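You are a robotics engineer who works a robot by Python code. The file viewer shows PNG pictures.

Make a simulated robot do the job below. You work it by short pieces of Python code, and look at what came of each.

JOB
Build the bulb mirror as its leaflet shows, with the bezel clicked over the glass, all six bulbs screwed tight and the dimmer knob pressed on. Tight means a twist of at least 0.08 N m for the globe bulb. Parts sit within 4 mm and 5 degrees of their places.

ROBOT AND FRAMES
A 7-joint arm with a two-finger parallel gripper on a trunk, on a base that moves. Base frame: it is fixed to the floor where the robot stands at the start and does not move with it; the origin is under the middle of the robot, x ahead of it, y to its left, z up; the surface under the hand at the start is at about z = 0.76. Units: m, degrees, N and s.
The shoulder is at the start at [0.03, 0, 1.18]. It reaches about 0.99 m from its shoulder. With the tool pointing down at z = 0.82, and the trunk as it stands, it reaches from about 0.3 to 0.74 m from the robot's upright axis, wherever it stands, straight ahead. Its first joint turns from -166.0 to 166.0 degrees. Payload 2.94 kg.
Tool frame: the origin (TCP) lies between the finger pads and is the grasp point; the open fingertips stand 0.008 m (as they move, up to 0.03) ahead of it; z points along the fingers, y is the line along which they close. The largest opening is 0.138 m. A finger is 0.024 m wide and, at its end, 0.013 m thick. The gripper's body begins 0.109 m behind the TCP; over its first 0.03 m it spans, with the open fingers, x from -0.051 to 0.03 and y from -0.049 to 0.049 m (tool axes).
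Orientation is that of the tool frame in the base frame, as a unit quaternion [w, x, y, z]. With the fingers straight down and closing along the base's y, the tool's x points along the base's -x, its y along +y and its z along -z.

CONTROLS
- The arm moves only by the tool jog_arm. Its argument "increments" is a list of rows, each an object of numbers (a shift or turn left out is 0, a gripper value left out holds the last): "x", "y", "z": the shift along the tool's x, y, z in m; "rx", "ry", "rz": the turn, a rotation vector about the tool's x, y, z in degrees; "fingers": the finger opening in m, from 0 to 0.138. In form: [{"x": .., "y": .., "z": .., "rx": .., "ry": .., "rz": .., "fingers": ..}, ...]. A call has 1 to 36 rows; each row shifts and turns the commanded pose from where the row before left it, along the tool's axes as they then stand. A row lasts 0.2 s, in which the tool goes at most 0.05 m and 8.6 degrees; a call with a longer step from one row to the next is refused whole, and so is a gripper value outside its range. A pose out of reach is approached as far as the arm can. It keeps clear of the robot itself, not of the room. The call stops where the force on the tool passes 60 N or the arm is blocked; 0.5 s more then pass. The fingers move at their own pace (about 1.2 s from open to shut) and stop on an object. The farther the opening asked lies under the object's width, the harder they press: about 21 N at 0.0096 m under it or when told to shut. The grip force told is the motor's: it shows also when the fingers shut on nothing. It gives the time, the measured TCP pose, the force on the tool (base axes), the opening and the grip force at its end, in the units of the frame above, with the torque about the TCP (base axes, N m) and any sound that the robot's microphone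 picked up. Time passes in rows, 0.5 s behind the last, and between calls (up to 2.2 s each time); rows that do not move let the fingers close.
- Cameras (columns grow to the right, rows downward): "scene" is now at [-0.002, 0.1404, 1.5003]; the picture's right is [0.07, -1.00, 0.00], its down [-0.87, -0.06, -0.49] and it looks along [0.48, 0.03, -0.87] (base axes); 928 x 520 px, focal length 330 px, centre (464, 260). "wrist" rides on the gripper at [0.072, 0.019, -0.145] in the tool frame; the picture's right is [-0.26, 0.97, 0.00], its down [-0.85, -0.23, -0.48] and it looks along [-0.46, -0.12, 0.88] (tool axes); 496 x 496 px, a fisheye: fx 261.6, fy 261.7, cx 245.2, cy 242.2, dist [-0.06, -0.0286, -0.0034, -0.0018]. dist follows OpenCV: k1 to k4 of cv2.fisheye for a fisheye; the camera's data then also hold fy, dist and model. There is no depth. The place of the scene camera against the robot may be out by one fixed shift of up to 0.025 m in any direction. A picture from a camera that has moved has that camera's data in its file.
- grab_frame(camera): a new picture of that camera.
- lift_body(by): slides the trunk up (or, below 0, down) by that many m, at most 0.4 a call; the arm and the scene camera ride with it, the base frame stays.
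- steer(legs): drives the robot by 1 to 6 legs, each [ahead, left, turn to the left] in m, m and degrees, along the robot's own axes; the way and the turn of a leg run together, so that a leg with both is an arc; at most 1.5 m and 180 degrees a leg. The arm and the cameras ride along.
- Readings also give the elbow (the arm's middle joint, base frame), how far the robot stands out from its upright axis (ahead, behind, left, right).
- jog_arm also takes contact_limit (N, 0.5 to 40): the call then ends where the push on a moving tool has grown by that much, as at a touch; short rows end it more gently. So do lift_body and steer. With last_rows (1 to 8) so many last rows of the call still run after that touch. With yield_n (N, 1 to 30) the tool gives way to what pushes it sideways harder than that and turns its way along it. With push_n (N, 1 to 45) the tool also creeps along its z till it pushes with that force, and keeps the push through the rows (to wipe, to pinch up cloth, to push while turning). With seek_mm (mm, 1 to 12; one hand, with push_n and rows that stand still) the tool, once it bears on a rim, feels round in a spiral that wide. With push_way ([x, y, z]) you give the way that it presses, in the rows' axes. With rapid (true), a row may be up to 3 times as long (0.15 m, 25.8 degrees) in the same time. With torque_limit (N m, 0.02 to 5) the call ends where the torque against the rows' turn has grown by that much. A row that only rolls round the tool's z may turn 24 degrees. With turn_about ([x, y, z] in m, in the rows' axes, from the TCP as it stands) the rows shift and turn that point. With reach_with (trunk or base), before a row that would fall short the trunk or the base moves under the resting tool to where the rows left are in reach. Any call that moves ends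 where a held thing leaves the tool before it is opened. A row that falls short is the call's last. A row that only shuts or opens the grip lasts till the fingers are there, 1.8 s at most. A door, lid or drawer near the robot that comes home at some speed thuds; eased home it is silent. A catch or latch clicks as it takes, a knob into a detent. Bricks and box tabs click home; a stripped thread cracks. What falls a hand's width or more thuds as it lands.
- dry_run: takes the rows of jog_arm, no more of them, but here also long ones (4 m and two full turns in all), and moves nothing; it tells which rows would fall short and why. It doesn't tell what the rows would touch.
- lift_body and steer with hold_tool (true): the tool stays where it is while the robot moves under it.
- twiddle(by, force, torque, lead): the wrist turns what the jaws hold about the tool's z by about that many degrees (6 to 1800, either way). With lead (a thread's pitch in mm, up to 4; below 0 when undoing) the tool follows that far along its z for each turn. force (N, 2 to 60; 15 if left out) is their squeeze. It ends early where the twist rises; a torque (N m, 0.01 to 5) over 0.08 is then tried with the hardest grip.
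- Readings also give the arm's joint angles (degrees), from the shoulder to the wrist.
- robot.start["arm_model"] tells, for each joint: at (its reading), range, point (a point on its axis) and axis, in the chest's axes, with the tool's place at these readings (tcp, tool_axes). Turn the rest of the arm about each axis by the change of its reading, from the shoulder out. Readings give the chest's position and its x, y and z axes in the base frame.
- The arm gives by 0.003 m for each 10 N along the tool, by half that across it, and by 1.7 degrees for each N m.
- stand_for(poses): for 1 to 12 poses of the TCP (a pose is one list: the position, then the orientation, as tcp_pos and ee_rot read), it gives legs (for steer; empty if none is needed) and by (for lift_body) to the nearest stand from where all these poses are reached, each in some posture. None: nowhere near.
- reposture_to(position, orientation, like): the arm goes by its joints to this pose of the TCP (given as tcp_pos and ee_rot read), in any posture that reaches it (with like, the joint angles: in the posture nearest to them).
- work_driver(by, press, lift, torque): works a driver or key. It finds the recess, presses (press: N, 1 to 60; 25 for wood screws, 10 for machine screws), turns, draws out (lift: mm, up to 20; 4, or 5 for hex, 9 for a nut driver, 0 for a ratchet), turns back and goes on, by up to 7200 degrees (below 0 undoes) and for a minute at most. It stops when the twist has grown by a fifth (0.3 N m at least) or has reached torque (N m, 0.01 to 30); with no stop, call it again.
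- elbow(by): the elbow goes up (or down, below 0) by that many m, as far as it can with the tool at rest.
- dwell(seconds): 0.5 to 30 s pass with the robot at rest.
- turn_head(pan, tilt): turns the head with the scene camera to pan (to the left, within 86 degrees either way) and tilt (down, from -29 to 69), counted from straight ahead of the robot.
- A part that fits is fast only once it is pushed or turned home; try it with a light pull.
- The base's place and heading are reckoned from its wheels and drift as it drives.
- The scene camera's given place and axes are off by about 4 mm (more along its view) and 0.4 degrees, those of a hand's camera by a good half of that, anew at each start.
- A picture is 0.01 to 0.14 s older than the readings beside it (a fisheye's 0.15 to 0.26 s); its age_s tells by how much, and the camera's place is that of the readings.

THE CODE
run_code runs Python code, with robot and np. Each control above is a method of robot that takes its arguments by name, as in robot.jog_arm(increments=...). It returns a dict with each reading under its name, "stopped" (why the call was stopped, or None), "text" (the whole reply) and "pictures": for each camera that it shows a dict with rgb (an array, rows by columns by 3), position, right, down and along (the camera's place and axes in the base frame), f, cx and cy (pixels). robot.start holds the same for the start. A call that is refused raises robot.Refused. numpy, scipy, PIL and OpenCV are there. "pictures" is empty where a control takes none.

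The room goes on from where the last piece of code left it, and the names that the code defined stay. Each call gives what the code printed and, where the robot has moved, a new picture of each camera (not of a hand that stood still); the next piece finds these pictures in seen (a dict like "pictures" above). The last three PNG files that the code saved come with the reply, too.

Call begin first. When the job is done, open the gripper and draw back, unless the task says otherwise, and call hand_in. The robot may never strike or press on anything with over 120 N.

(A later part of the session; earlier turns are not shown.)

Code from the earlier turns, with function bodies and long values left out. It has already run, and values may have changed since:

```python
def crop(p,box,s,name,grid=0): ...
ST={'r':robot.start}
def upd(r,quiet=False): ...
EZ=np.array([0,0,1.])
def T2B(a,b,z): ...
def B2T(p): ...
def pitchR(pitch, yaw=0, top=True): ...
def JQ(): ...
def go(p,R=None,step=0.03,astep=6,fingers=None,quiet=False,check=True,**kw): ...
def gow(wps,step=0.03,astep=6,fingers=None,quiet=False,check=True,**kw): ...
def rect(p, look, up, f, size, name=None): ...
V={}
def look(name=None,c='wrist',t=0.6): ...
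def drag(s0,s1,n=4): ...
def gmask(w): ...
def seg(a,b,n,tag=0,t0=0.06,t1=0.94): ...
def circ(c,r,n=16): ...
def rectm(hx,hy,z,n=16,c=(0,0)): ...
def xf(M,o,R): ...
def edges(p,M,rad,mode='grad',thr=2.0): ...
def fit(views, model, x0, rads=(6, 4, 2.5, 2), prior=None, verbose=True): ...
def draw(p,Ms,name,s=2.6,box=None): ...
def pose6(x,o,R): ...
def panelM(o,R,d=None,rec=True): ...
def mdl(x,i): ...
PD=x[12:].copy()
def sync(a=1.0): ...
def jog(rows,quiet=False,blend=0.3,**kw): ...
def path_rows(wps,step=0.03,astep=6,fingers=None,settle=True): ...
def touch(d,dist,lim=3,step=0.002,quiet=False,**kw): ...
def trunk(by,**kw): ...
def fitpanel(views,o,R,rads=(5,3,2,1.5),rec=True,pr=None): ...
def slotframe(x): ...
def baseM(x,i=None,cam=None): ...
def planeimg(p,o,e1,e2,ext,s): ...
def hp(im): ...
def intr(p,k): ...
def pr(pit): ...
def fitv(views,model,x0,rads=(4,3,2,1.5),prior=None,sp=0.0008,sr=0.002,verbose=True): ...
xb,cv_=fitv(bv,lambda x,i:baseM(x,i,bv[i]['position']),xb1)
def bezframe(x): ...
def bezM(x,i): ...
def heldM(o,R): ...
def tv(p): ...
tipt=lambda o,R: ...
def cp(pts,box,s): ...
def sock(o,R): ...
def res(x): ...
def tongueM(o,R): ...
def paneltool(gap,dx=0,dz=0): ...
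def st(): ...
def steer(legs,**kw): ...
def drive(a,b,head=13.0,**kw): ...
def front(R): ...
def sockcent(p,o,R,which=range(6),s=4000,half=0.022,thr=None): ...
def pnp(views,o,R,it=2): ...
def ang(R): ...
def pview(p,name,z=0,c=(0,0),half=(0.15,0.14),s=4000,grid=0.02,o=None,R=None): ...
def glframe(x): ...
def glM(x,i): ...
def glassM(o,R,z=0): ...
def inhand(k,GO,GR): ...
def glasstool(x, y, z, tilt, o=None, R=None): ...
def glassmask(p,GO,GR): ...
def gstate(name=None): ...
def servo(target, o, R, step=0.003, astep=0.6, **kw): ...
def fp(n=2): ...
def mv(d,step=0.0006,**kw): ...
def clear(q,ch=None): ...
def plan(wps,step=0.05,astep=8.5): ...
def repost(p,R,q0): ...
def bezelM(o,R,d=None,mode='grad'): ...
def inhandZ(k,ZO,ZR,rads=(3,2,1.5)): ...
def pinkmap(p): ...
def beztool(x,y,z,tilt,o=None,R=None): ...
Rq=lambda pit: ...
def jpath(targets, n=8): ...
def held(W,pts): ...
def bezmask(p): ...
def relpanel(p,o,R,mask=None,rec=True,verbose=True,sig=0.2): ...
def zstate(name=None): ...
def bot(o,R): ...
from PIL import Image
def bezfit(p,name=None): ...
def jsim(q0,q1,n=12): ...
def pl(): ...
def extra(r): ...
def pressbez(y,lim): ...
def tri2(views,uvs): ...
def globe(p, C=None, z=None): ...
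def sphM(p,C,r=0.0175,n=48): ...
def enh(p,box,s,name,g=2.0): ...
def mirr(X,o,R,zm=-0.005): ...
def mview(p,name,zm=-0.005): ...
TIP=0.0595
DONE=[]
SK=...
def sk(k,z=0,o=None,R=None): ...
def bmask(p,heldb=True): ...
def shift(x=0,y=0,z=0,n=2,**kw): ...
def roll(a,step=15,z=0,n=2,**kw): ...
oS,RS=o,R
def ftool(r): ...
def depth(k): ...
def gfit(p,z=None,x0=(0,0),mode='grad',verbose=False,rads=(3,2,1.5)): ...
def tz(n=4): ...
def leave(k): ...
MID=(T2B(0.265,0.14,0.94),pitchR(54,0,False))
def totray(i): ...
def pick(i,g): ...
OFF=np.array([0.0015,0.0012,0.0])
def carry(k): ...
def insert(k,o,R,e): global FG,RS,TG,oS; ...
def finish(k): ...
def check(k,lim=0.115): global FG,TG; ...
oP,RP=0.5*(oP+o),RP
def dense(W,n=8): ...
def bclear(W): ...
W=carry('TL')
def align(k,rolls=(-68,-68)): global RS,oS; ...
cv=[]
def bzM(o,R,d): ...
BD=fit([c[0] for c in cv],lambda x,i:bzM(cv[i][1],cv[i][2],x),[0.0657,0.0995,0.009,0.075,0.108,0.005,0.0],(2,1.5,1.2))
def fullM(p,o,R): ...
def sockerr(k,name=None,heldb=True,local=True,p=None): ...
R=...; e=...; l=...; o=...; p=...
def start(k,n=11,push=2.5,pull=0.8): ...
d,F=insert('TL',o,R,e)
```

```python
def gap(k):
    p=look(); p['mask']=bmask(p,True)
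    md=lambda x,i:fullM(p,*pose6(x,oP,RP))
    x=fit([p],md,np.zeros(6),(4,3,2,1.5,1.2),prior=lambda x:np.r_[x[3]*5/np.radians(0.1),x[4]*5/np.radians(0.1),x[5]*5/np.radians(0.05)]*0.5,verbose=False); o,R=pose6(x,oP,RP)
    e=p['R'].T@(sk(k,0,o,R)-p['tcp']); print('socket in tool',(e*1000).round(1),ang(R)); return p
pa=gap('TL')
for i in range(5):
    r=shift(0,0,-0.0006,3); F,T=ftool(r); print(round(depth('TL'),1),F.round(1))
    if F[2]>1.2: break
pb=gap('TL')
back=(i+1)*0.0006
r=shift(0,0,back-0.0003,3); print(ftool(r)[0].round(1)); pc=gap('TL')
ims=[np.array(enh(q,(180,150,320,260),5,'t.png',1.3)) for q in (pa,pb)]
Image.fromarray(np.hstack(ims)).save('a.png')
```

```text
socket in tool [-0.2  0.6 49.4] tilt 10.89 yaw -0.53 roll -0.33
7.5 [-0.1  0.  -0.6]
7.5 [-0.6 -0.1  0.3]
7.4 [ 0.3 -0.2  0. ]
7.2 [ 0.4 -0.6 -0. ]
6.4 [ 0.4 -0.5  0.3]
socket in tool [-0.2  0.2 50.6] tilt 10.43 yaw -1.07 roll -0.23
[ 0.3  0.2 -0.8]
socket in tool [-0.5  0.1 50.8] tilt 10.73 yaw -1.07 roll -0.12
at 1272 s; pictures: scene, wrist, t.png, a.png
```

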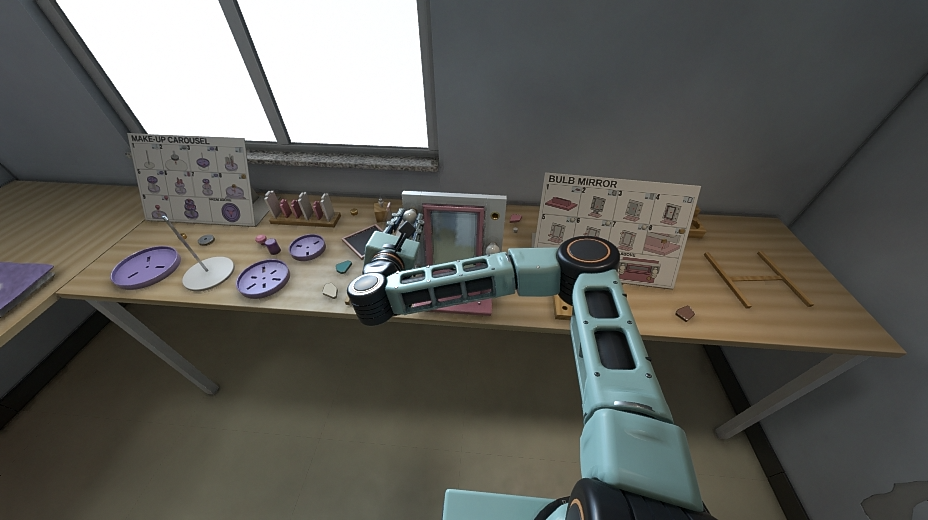

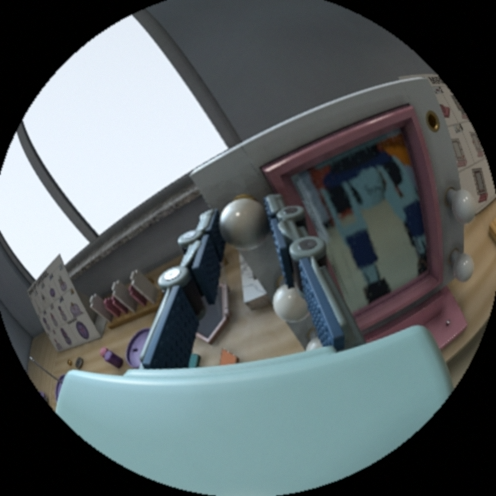

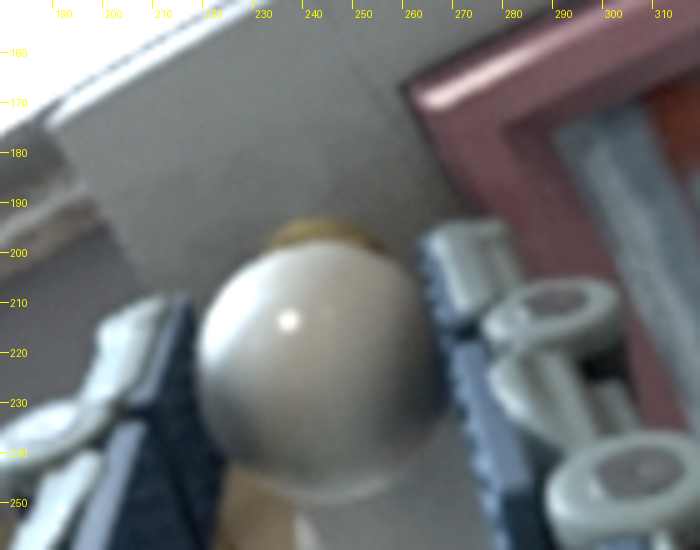

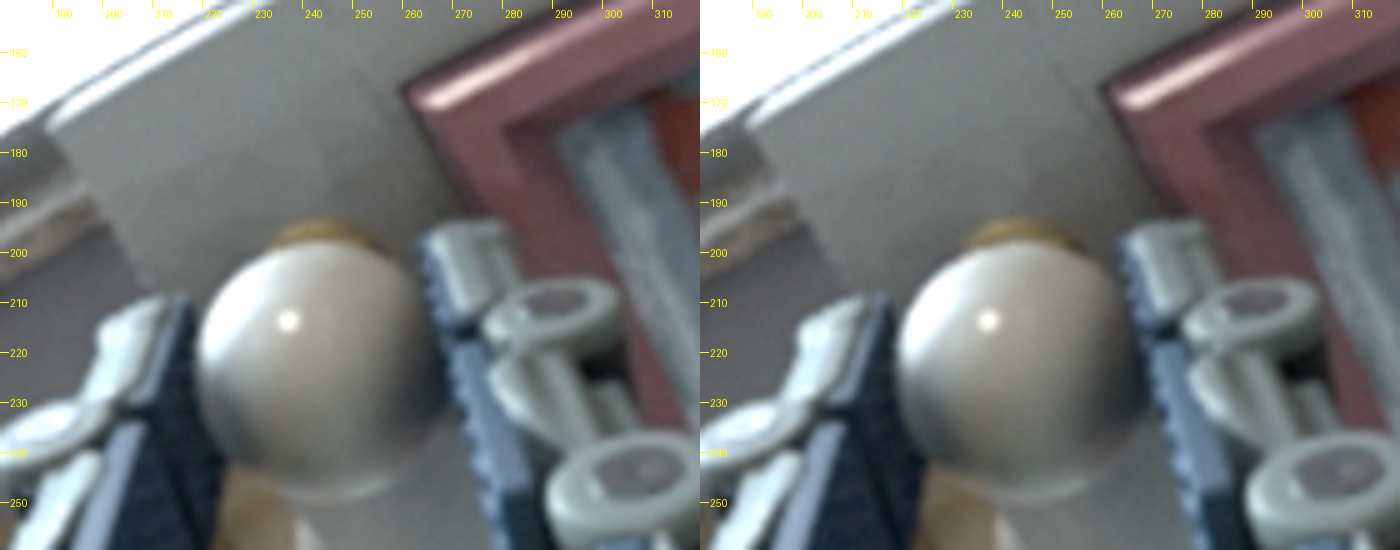

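```python
r=finish('TL')
if 'torque asked' in (r['stopped'] or ''): check('TL')
```

```text
[-0.02 -0.27  0.07] in panel axes [-0.27  0.05  0.  ] [  10.   96.   80.  112.    2. -102.  113.]
[ 0.47 -0.13  0.07] in panel axes [-0.48 -0.01  0.  ] [  1.  71.  60. 112.  25. -95.  51.]
[0.16 0.04 0.11] in panel axes [-0.07 -0.15 -0.  ] [-14.  55.  38. 112.  38. -84. -22.]
twiddle: the twist at the wrist rose to the torque asked for 552.0 5 [] depth 10.0 -> 14.6
TL socket in tool [ 0.3 -0.1 44.4] local [ 0.3 -0.1 44.4] axis [ 0.47 -0.62] panel [0.3993 0.3624 0.9454] tilt 9.97 yaw -1.08 roll -0.11 J [  6.  80.  69. 111.  17. -99. 108.]
globe [ 0.02 -0.36  0.03]
grip 0.0338 19.3 [ 0.2 -0.1  0.1] [-0.004 -0.01   0.003]
0.5 [ 0.3 -0.   0.1] [-0.054 -0.005 -0.127] []
at 1329 s; pictures: scene, wrist
```

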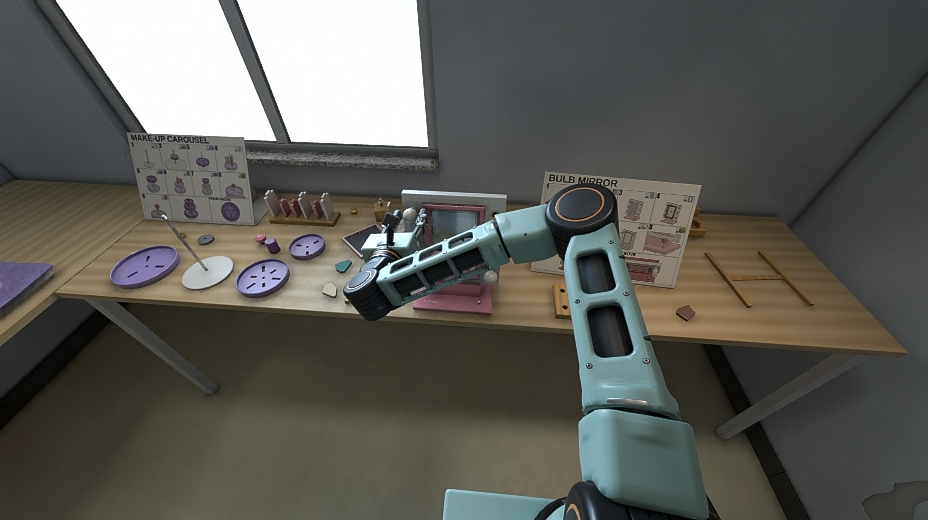

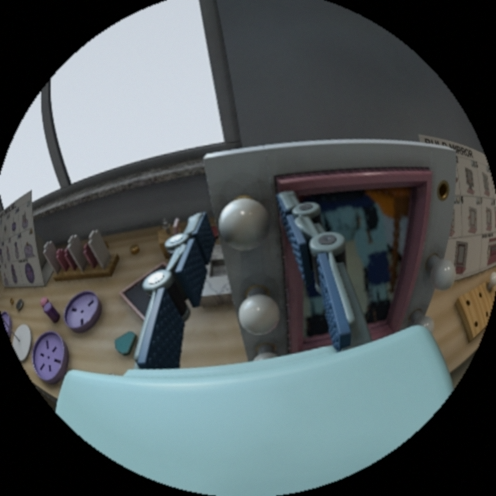

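```python
DONE.append('TL')
leave('TL')
jog([dict(z=-0.015)]*2,True)
assert bclear([(T2B(0.26,0.29,0.95),pitchR(27,0,False)),MID])>0.005
p,g=totray(5)
pick(5,g)
W=carry('TR'); bclear(W)
```

```text
left TL [-23.  48.  32. 120.  47. -85. -29.]
bulb clearance 0.031
min dist to panel 0.071 min z 0.887 a range 0.24 0.34
mid [ 20.  27.  19. 137.  15. -19. -22.]
above [ 15.  63.  -9.  60.  10.  58. -25.] [-2.33 -1.2  -0.1 ] 0.0695
 at [-0.5   0.27  0.03] 0.0178
 at [0.24 0.04 0.07] 0.0182
 grip 0.0338 17.8 [ 0.   0.1 -0.9] []
 lifted None 0.0338 []
 held [ 0.65 -0.22 -0.34]
min dist to panel 0.034 min z 0.867 a range 0.25 0.38
[  7.  33.  -3. 113.  15.  17. -24.] 0.0001 elb [0.   0.13 1.46] wr [0.23 0.08 1.19] {'upper': 0.414, 'fore': 0.221, 'wrist': 0.146, 'cam': 0.228}
[ 22.  27.  21. 137.  16. -19. -24.] 0.0002 elb [-0.04  0.1   1.48] wr [0.11 0.14 1.16] {'upper': 0.528, 'fore': 0.242, 'wrist': 0.15, 'cam': 0.242}
[  6.  24.  25. 144.  26. -52. -18.] 0.0218 elb [-0.04  0.15  1.49] wr [0.05 0.24 1.16] {'upper': 0.546, 'fore': 0.307, 'wrist': 0.162, 'cam': 0.257}
[ -2.  38.  21. 142.  21. -83. -13.] 0.0153 elb [0.03 0.18 1.44] wr [0.05 0.26 1.1 ] {'upper': 0.469, 'fore': 0.322, 'wrist': 0.15, 'cam': 0.225}
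would fall short: row 5 (row 5: joint 4 at its end (1 is at the shoulder); short by 0.031 m and 7.0 degrees; another posture of the arm reaches the last pose; with reach_with the robot looks for a place from which the rows are in reach)
bulb clearance 0.051
min dist to panel 0.033 min z 0.843 a range 0.25 0.4
at 1350 s; pictures: scene, wrist, a.png
```

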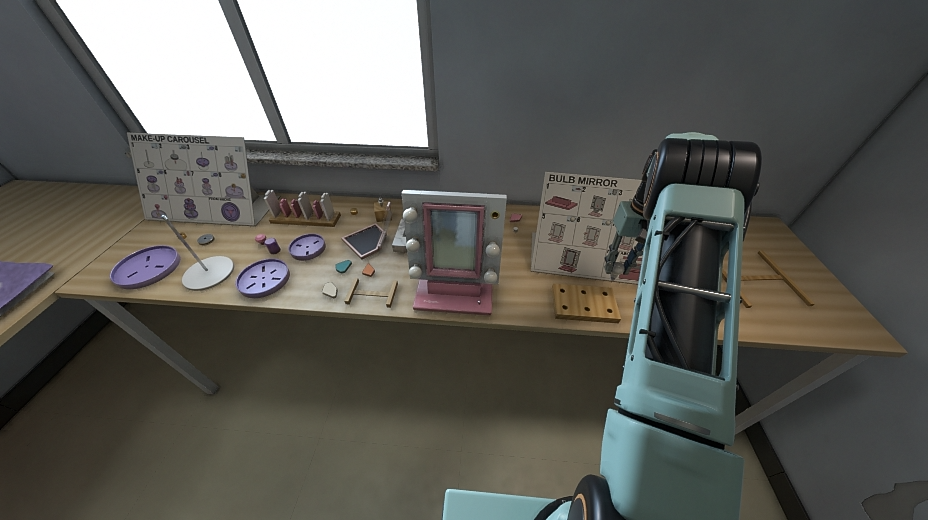

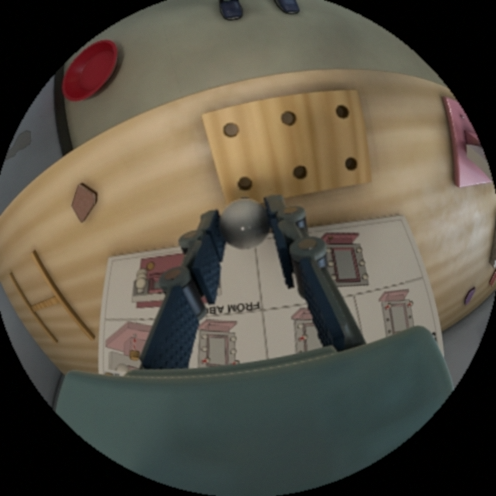

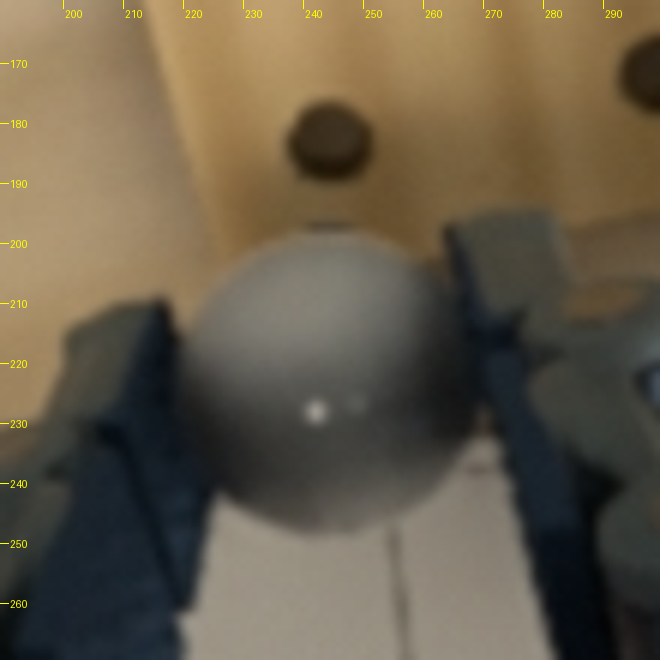

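```python
trunk(0.045)
W=[(T2B(0.32,0.08,0.96),pitchR(72,0,False)),(T2B(0.29,0.14,0.98),pitchR(54,0,False)),(T2B(0.295,0.23,1.02),pitchR(27,0,False)),(sk('TR',TIP+0.04),front(RP))]
plan(W); print(bclear(W))
```

```text
t 1351.6 pos [0.3955, 0.0217, 0.9496] q [-0.001, -0.112, 0.994, -0.001] F [0.0, 0.3, 0.0] T [0.01, 0.0, 0.01] w 0.0338 gf 17.7 J [14.8, 60.8, -9.8, 59.3, 9.8, 60.7, -25.2]  
[  6.  36.  -3. 111.  17.  17. -25.] 0.0001 elb [0.02 0.13 1.49] wr [0.24 0.08 1.22] {'upper': 0.438, 'fore': 0.231, 'wrist': 0.143, 'cam': 0.225}
[ 19.  30.  19. 132.  18. -18. -25.] 0.0002 elb [-0.02  0.1   1.51] wr [0.13 0.14 1.2 ] {'upper': 0.539, 'fore': 0.245, 'wrist': 0.143, 'cam': 0.233}
[ 11.  39.  27. 143.  18. -66. -18.] 0.0002 elb [0.03 0.12 1.48] wr [0.05 0.23 1.14] {'upper': 0.506, 'fore': 0.292, 'wrist': 0.153, 'cam': 0.254}
[  3.  50.  26. 139.  17. -91. -17.] 0.0001 elb [0.08 0.15 1.43] wr [0.05 0.27 1.09] {'upper': 0.433, 'fore': 0.322, 'wrist': 0.15, 'cam': 0.225}
every row is in reach
bulb clearance 0.034
min dist to panel 0.033 min z 0.885 a range 0.28 0.39
0.03434645132437485
at 1352 s; pictures: scene, wrist
```

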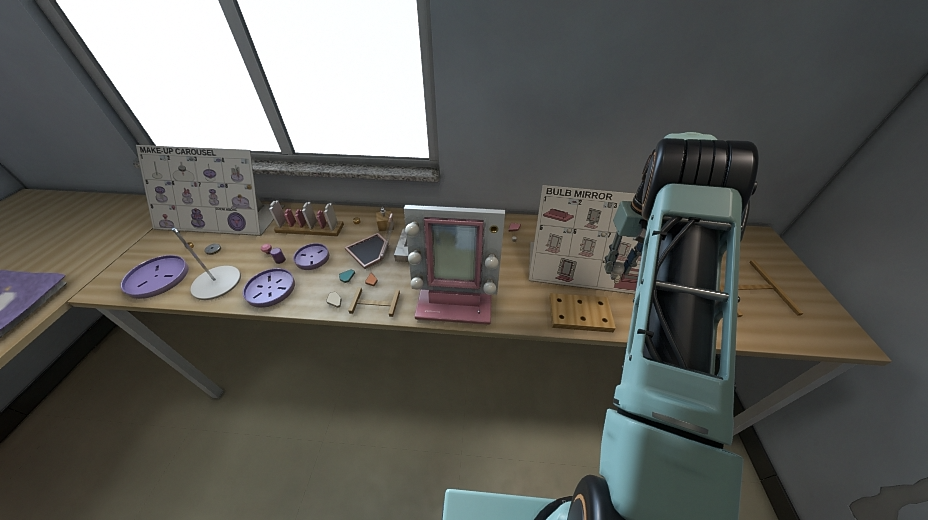

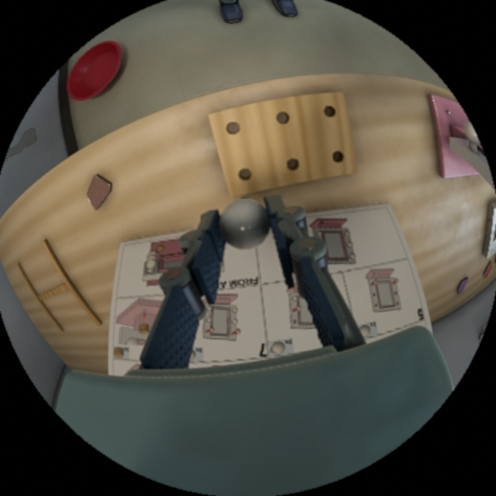

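```python
gow(W,0.03,6,quiet=True)
p,o,R,e,l=align('TR',(-72,-72))
for it in range(2):
    if np.hypot(l[0]-0.0003,l[1])>0.0005: shift((l[0]-0.0003)*0.8,l[1]*0.8); p,o,R,e,l=sockerr('TR')
draw(p,fullM(p,o,R),'a.png',2.2);
```

```text
TR socket in tool [ 1.6  2.9 88. ] local [ 1.2  3.  88. ] axis [-0.03 -0.23] panel [0.4008 0.3639 0.9455] tilt 9.97 yaw -1.08 roll -0.09 J [  3.  50.  25. 138.  16. -90. -17.]
TR socket in tool [-0.3  0.5 86.7] local [-0.7  0.4 86.7] axis [-0.03 -0.07] panel [0.4    0.3628 0.9456] tilt 9.97 yaw -1.08 roll -0.10 J [  3.  51.  25. 137.  16. -90. -17.]
TR socket in tool [-0.7  0.1 86.7] local [-0.8 -0.8 86.7] axis [-0.05  0.21] panel [0.4003 0.3643 0.9451] tilt 9.96 yaw -1.07 roll -0.10 J [-17.  47.   6. 137.  21. -85. -74.]
TR socket in tool [-0.5 -0.5 86.4] local [-0.9 -0.7 86.4] axis [-0.38  0.11] panel [0.3998 0.3641 0.9453] tilt 9.99 yaw -1.08 roll 0.02 J [ -36.   48.  -14.  137.   25.  -79. -132.]
TR socket in tool [ 0.3 -0.1 86.2] local [ 0.4 -0.4 86.2] axis [-0.28  0.17] panel [0.4    0.3647 0.9468] tilt 9.96 yaw -1.08 roll -0.10 J [ -37.   48.  -14.  137.   25.  -79. -133.]
at 1365 s; pictures: scene, wrist, a.png
```

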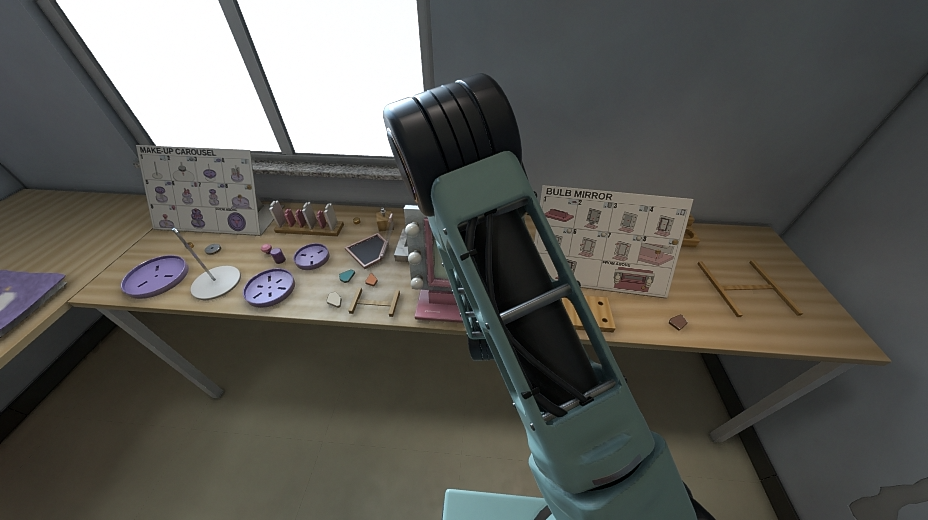

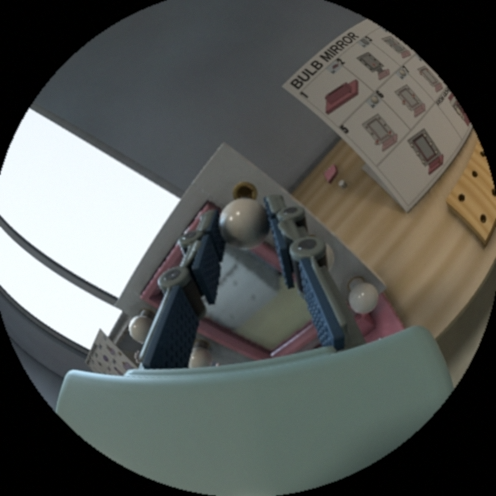

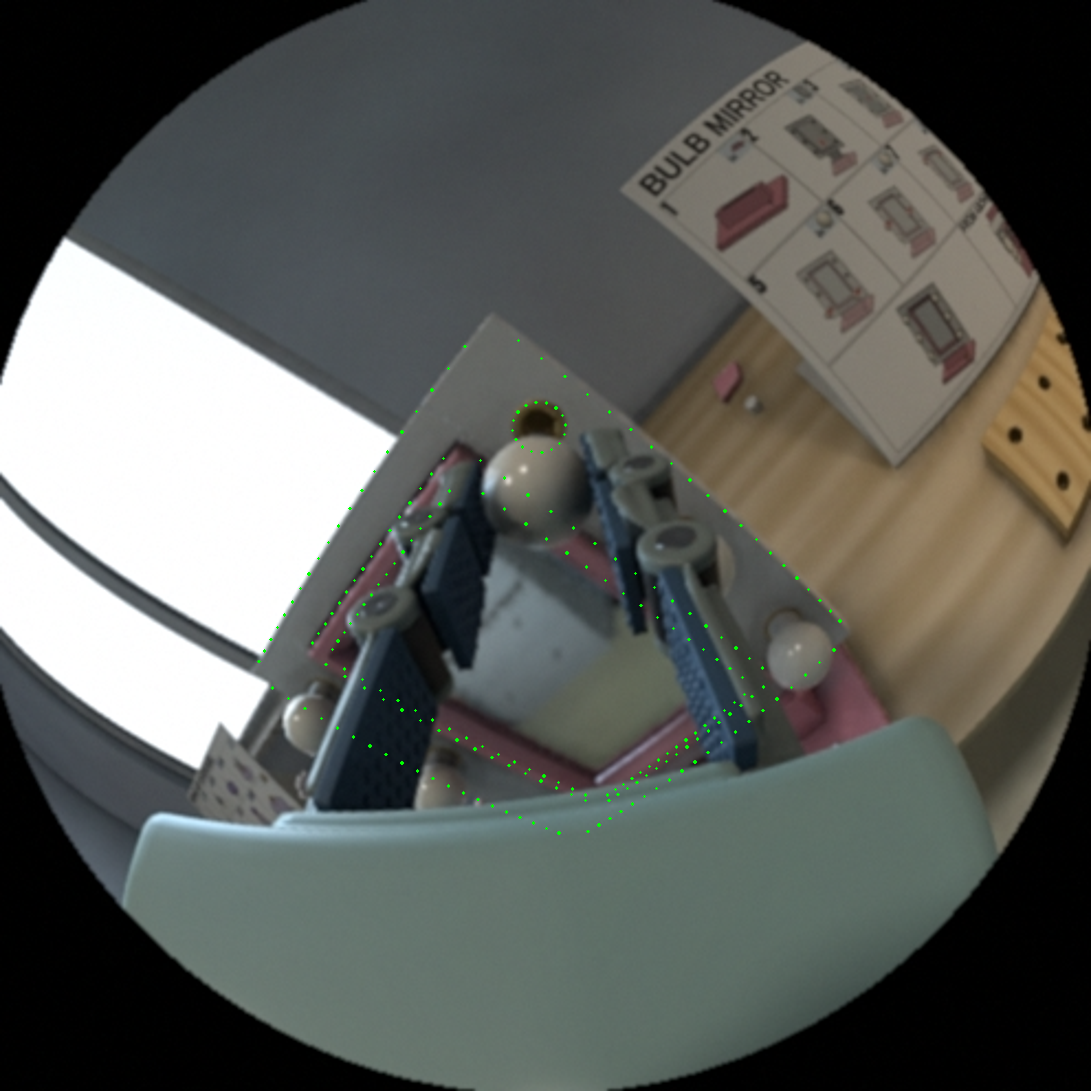

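```python
d,F=insert('TR',o,R,e); ok=False
if d>4.5:
    pa=gap('TR'); ok=start('TR'); pb=gap('TR')
```

```text
TR socket in tool [ 0.1  0.3 62.4] local [ 0.5 -0.5 62.4] axis [-0.27  0.15] panel [0.3992 0.3637 0.9453] tilt 9.96 yaw -1.08 roll -0.10 J [ -35.   49.  -14.  133.   24.  -77. -134.]
(np.float64(6.7), [0.7, -1.1, -0.1], [])
(np.float64(7.5), [0.7, -0.6, -0.0], [])
(np.float64(7.4), [0.6, -1.1, -0.1], [])
(np.float64(7.7), [0.5, -0.3, -1.0], [])
(np.float64(7.7), [0.5, -0.4, -3.4], [])
socket in tool [-0.1 -0.2 53.2] tilt 9.98 yaw -1.08 roll -0.14
30 depth 7.7 [-0.2  0.3 -2.1] [-0.04  0.04  0.01] -109.7  
60 depth 7.9 [ 0.2  0.5 -2.5] [-0.2   0.05  0.03] -85.7  
90 depth 8.8 [ 0.3 -0.1 -2.5] [ 0.04  0.06 -0.06] -62.0  
120 depth 9.1 [-0.6 -0.7 -2.6] [ 0.01  0.01 -0.04] -37.6  
150 depth 7.9 [-1.3 -0.3 -2.8] [ 0.05  0.02 -0.01] -15.0  
180 depth 8.0 [ 0.2  0.1 -2. ] [ 0.17 -0.04 -0.03] 6.5  
210 depth 8.2 [-0.2 -0.1 -2.4] [ 0.21 -0.01  0.  ] 27.7  
240 depth 10.3 [-0.1 -0.6 -2.3] [ 0.19 -0.09  0.02] 46.5  
270 depth 10.6 [-0.8 -0.1 -2.1] [ 0.06 -0.01 -0.05] 65.0  
300 depth 10.1 [-1.4 -0.8 -3. ] [-0.02 -0.03  0.01] 81.9  
330 depth 10.4 [-1.9  0.4 -2.9] [ 0.   -0.05 -0.04] 102.8  
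ease 10.1 [-1.1 -0.1 -1.8]
ease 10.0 [-0.9  0.  -1. ]
ease 9.9 [-0.7  0.3 -0.5]
socket in tool [ 0.   0.1 47.1] tilt 9.85 yaw -1.08 roll -0.65
at 1397 s; pictures: scene, wrist
```

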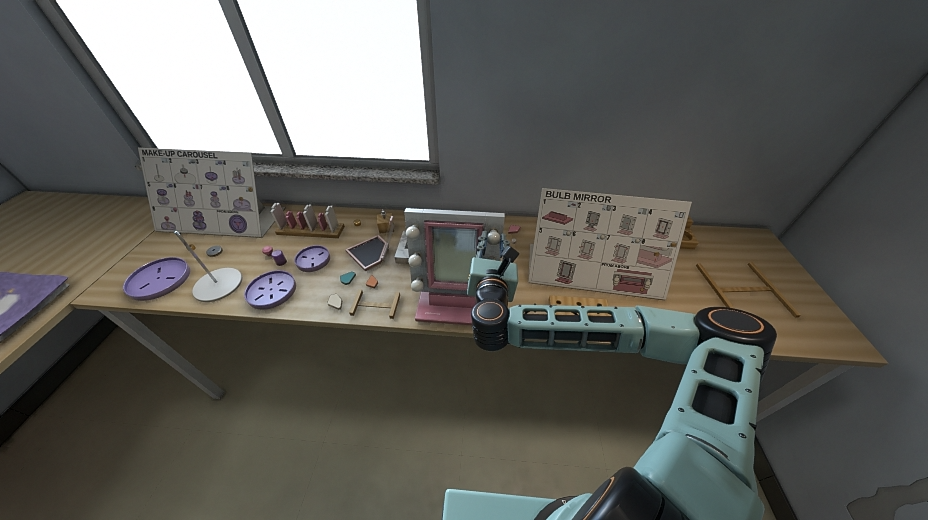

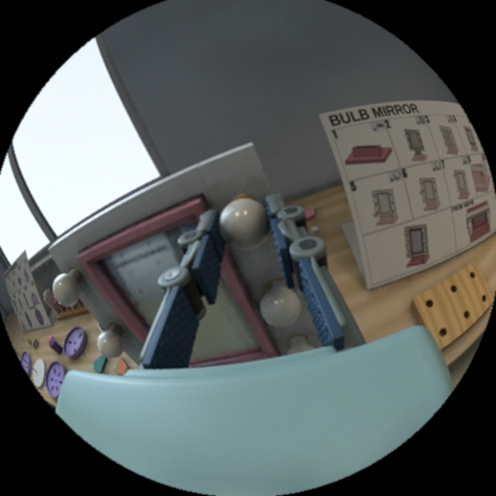

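```python
r=finish('TR')
if 'torque asked' in (r['stopped'] or ''): check('TR')
```

```text
[-0.08 -0.1   0.06] in panel axes [-0.11 -0.07 -0.  ] [ 46. 102.  70. 130. -13. -87. 103.]
[ 0.16  0.47 -0.28] in panel axes [-0.1   0.49  0.  ] [ 28.  71.  50. 130.   2. -90.  50.]
[ 0.1  -0.19  0.07] in panel axes [ 0.18 -0.12 -0.  ] [  4.  54.  24. 130.  14. -86. -12.]
twiddle: the twist at the wrist rose to the torque asked for 556.0 5 [] depth 10.8 -> 13.9
TR socket in tool [-0.  -0.9 45.5] local [-0.  -0.9 45.5] axis [ 0.16 -0.8 ] panel [0.3996 0.3643 0.9454] tilt 9.95 yaw -1.08 roll -0.11 J [ 38.  85.  61. 129.  -5. -90.  94.]
globe [ 0.07 -0.18  0.05]
grip 0.0337 18.2 [ 0.1 -0.2  0.1] [ 0.014  0.017 -0.009]
0.5 [-0.1  0.2  0.1] [-0.027  0.016 -0.129] []
at 1454 s; pictures: scene, wrist
```

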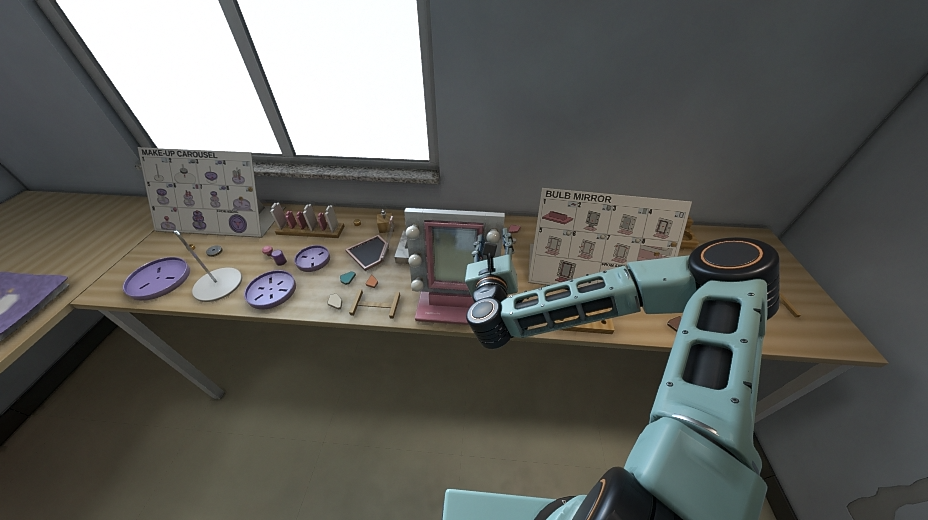

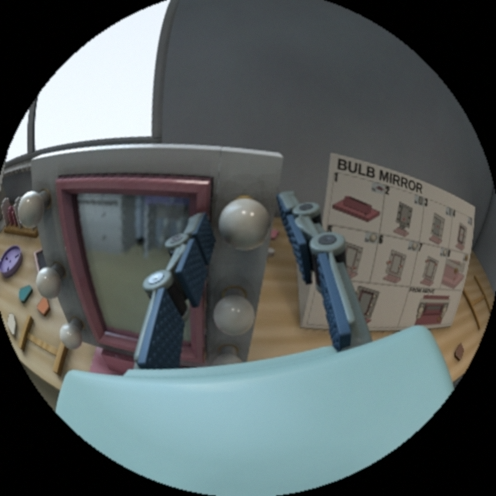

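```python
DONE.append('TR')
leave('TR')
print(xb)
W=[(T2B(0.28,0.27,0.98),pitchR(27,0,False)),(T2B(0.27,0.30,0.85),pitchR(50,0,False))]
plan(W); bclear(W)
gow(W,0.03,6); jog([dict()]*2,True); p=look('k1')
rect(p,T2B(0.335,0.29,0.782),EZ,2500,(900,700),'a.png');
```

```text
left TR [ -3.  50.  21. 139.  19. -92. -12.]
[ 0.3846  0.3691  0.8153 -0.0021  0.0314  0.0752  0.02    0.0521  0.0077]
[ -1.  49.  23. 140.  22. -75. -15.] 0.0001 elb [0.07 0.17 1.44] wr [0.04 0.27 1.1 ] {'upper': 0.438, 'fore': 0.333, 'wrist': 0.162, 'cam': 0.243}
[ -3.  58.  23. 126.  32. -50. -24.] 0.0002 elb [0.1  0.18 1.39] wr [0.1  0.3  1.06] {'upper': 0.385, 'fore': 0.269, 'wrist': 0.135, 'cam': 0.246}
every row is in reach
bulb clearance -0.0
min dist to panel 0.043 min z 0.799 a range 0.26 0.37
t 1460.4 pos [0.1962, 0.3526, 0.8495] q [0.344, -0.105, 0.932, 0.038] F [-0.3, 0.1, 0.7] T [-0.03, 0.01, -0.06] w 0.0506 gf 0.1 J [-3.7, 56.7, 22.2, 126.8, 32.5, -49.2, -23.3]  
    mean force: [-0.05, 0.31, -0.23] | joints allow a turn about the tool's z of: [270.0, -310.0]
   T [0.2705 0.2994 0.8495] err mm [ 0.6 -0.4 -0.5] [ 0.04 -0.51 -0.17]
at 1462 s; pictures: scene, wrist, a.png
```

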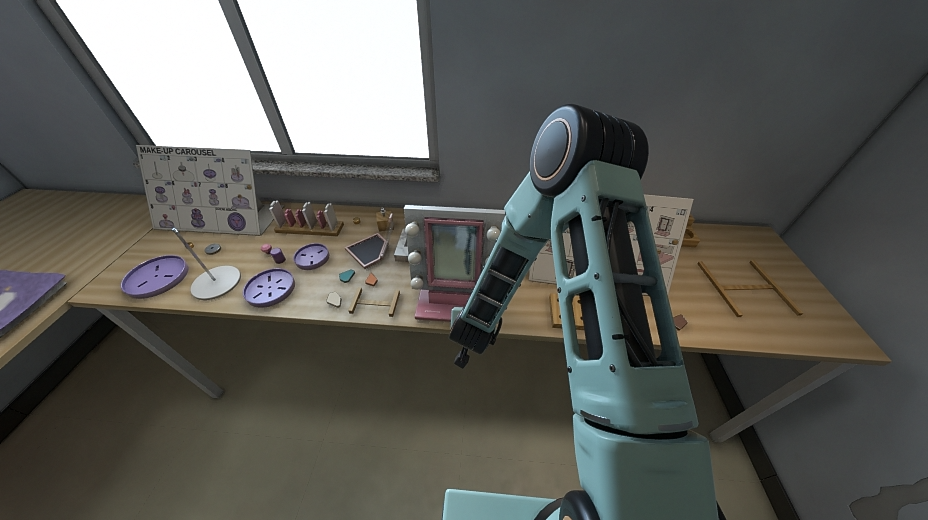

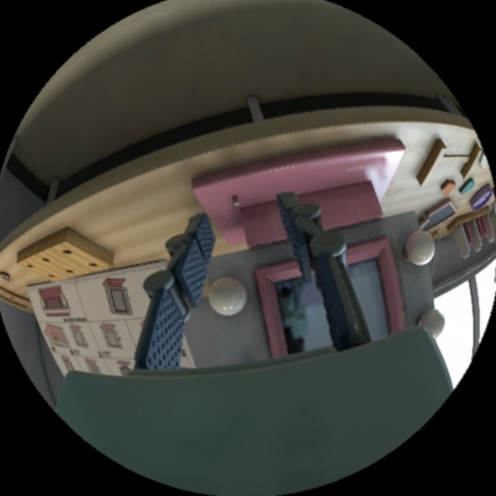

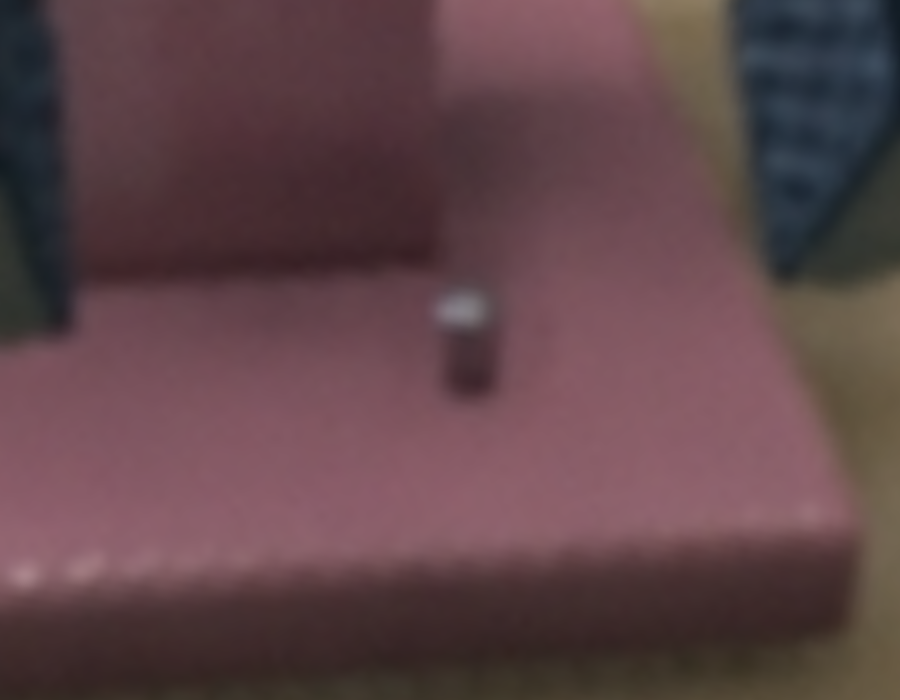

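```python
go(T2B(0.285,0.22,0.84),pitchR(62,25,False),0.03,6); jog([dict()]*2,True); p=look('k2')
rect(p,T2B(0.335,0.29,0.782),EZ,2500,(700,600),'a.png');
W=[(T2B(0.28,0.12,0.92),pitchR(56,0,False)),(T2B(0.40,-0.12,0.93),pitchR(55,-8,False)),(T2B(0.46,-0.20,0.895),pitchR(55,-8,False))]
plan(W)
```

```text
t 1463.1 pos [0.2291, 0.2785, 0.8379] q [0.228, -0.317, 0.917, 0.082] F [0.8, -0.8, 0.2] T [0.01, 0.01, -0.04] w 0.0506 gf 0.1 J [16.2, 53.6, 19.9, 120.2, 2.1, -15.9, -35.7]  
    mean force: [-0.04, 0.03, -0.28] | joints allow a turn about the tool's z of: [320.0, -270.0]
   T [0.2859 0.2198 0.8379] err mm [ 0.9  0.  -2.1] [0.29 0.17 0.22]
[ 23.  40.  19. 131.  13. -24. -26.] 0.0001 elb [0.02 0.06 1.48] wr [0.13 0.12 1.15] {'upper': 0.46, 'fore': 0.226, 'wrist': 0.114, 'cam': 0.229}
[ 42.  53.  19.  94.   1.   3. -29.] 0.0001 elb [ 0.01 -0.04  1.41] wr [ 0.25 -0.1   1.15] {'upper': 0.527, 'fore': 0.271, 'wrist': 0.169, 'cam': 0.254}
[ 43.  68.  20.  67.  -1.  16. -32.] 0.0002 elb [ 0.04 -0.07  1.32] wr [ 0.31 -0.18  1.12] {'upper': 0.483, 'fore': 0.348, 'wrist': 0.317, 'cam': 0.337}
every row is in reach
at 1464 s; pictures: scene, wrist, a.png
```

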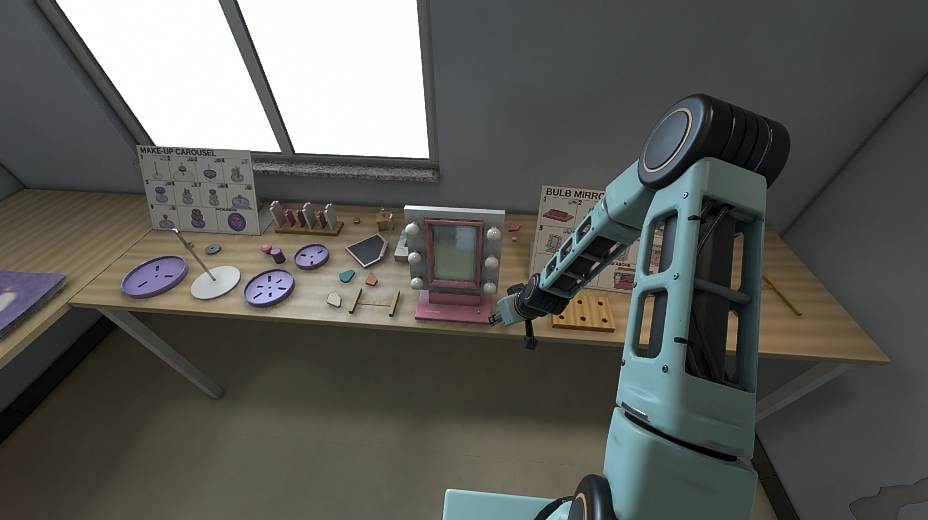

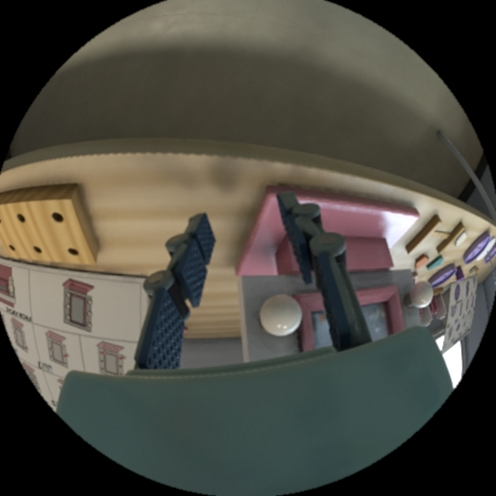

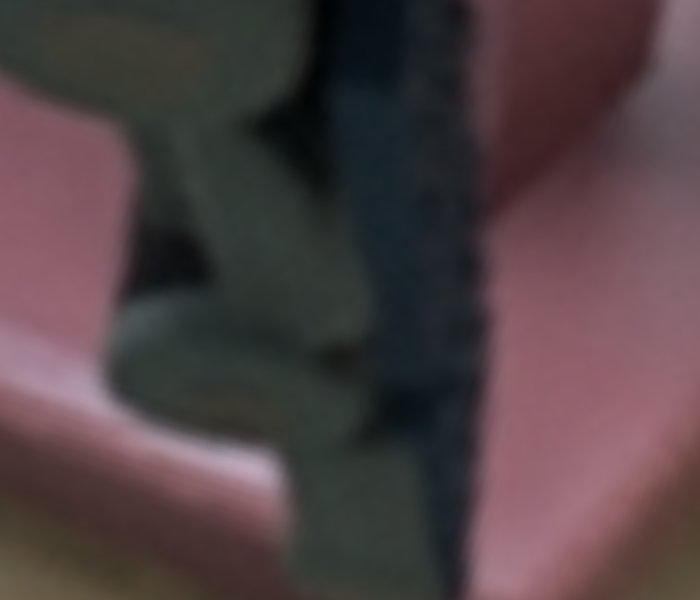

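```python
W[-1]=(T2B(0.45,-0.21,0.905),pitchR(50,-6,False))
gow(W[:1],0.03,6,quiet=True); gow(W[1:],0.03,6,fingers=0.12); jog([dict()]*2,True); p=look('L8')
rect(p,T2B(0.54,-0.23,0.88),EZ,1300,(1200,900),'a.png');
```

```text
t 1469.0 pos [0.4854, -0.1035, 0.9044] q [0.339, -0.059, 0.939, 0.021] F [0.5, 0.4, 0.6] T [0.0, 0.01, 0.0] w 0.1198 gf 0.1 J [50.7, 68.2, 28.3, 71.9, -4.3, 10.6, -38.0]  
    mean force: [0.53, -0.31, 0.19] | joints allow a turn about the tool's z of: [260.0, -180.0]
   T [ 0.4497 -0.21    0.9044] err mm [-0.3 -0.1 -0.6] [-0.07  0.29  0.18]
at 1470 s; pictures: scene, wrist, a.png
```

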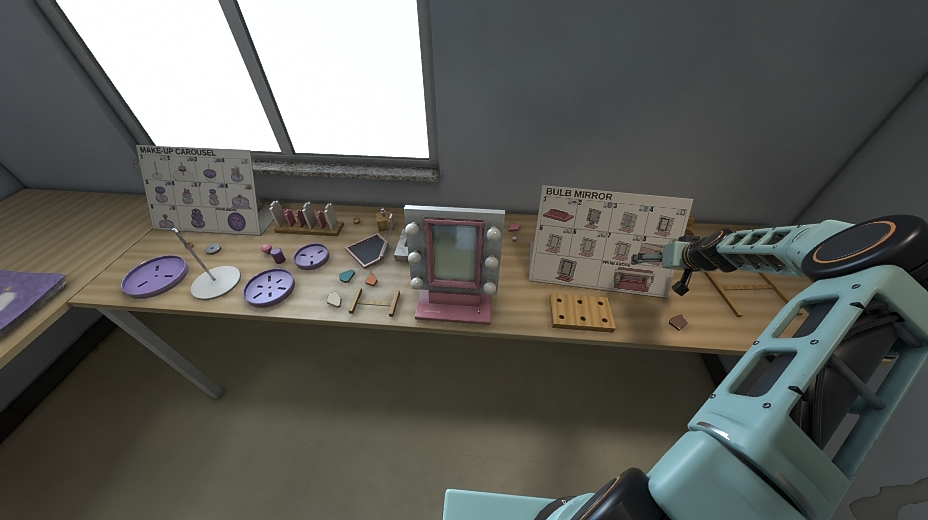

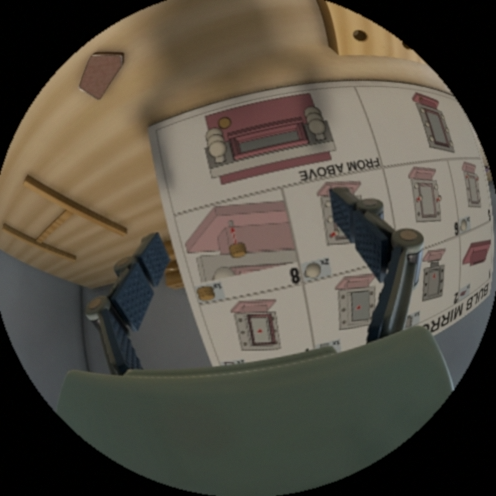

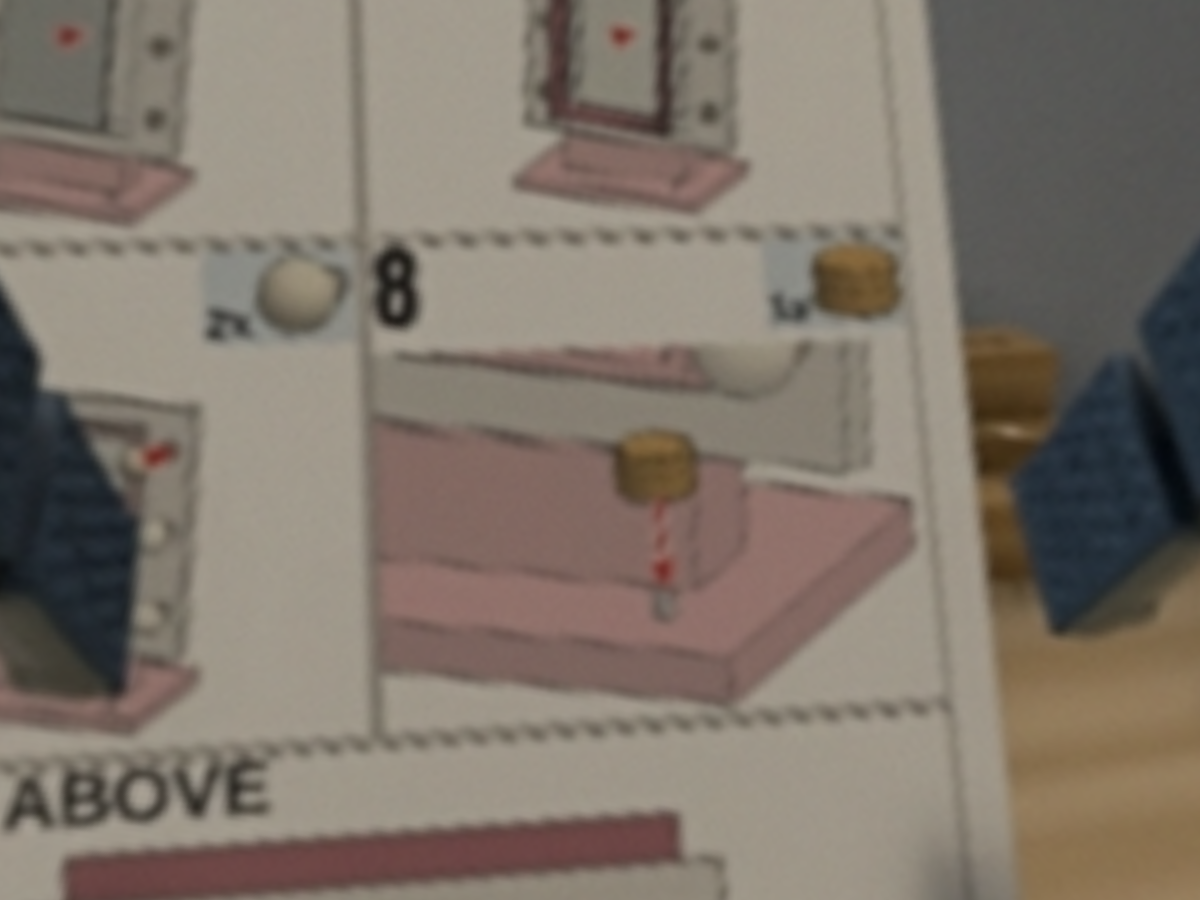

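```python
gow([(T2B(0.33,-0.12,0.96),pitchR(60,-3,False)),(T2B(0.16,0.02,0.97),pitchR(80,0,False))],0.03,6,fingers=0.05)
print(ST['r']['stands out'],B2T(ST['r']['elbow']))
r=drive(-0.244,0.80,12.3); print(ST['r']['robot x, y, heading'])
upd(robot.turn_head(pan=0,tilt=42),True); ps=look('s3','scene'); crop(ps,(330,130,630,330),4,'a.png',20);
```

```text
t 1473.4 pos [0.1508, 0.0571, 0.969] q [0.087, -0.111, 0.99, 0.011] F [1.7, 0.5, 0.4] T [-0.01, 0.02, 0.03] w 0.0496 gf 0.1 J [32.9, 23.7, 12.3, 130.8, -3.2, 16.9, -19.8]  
    mean force: [-0.78, 0.03, 0.13] | joints allow a turn about the tool's z of: [260.0, -210.0]
   T [0.1598 0.0217 0.969 ] err mm [-0.6  1.6 -1. ] [ 0.15 -0.03 -0.19]
[0.439, 0.283, 0.283, 0.283] [-0.0704  0.0668  1.5349]
t 1479.4 pos [0.0129, 0.6767, 0.9685] q [0.087, -0.109, 0.99, 0.01] F [-0.4, 1.5, 0.3] T [0.01, -0.02, -0.04] w 0.0496 gf 0.0 J [33.0, 23.7, 12.3, 130.7, -3.2, 16.9, -19.8]  
[-0.4175, 0.7265, 11.7] [-0.2434  0.8018  0.    ]
[-0.4175, 0.7265, 11.7]
at 1482 s; pictures: scene, wrist, a.png
```

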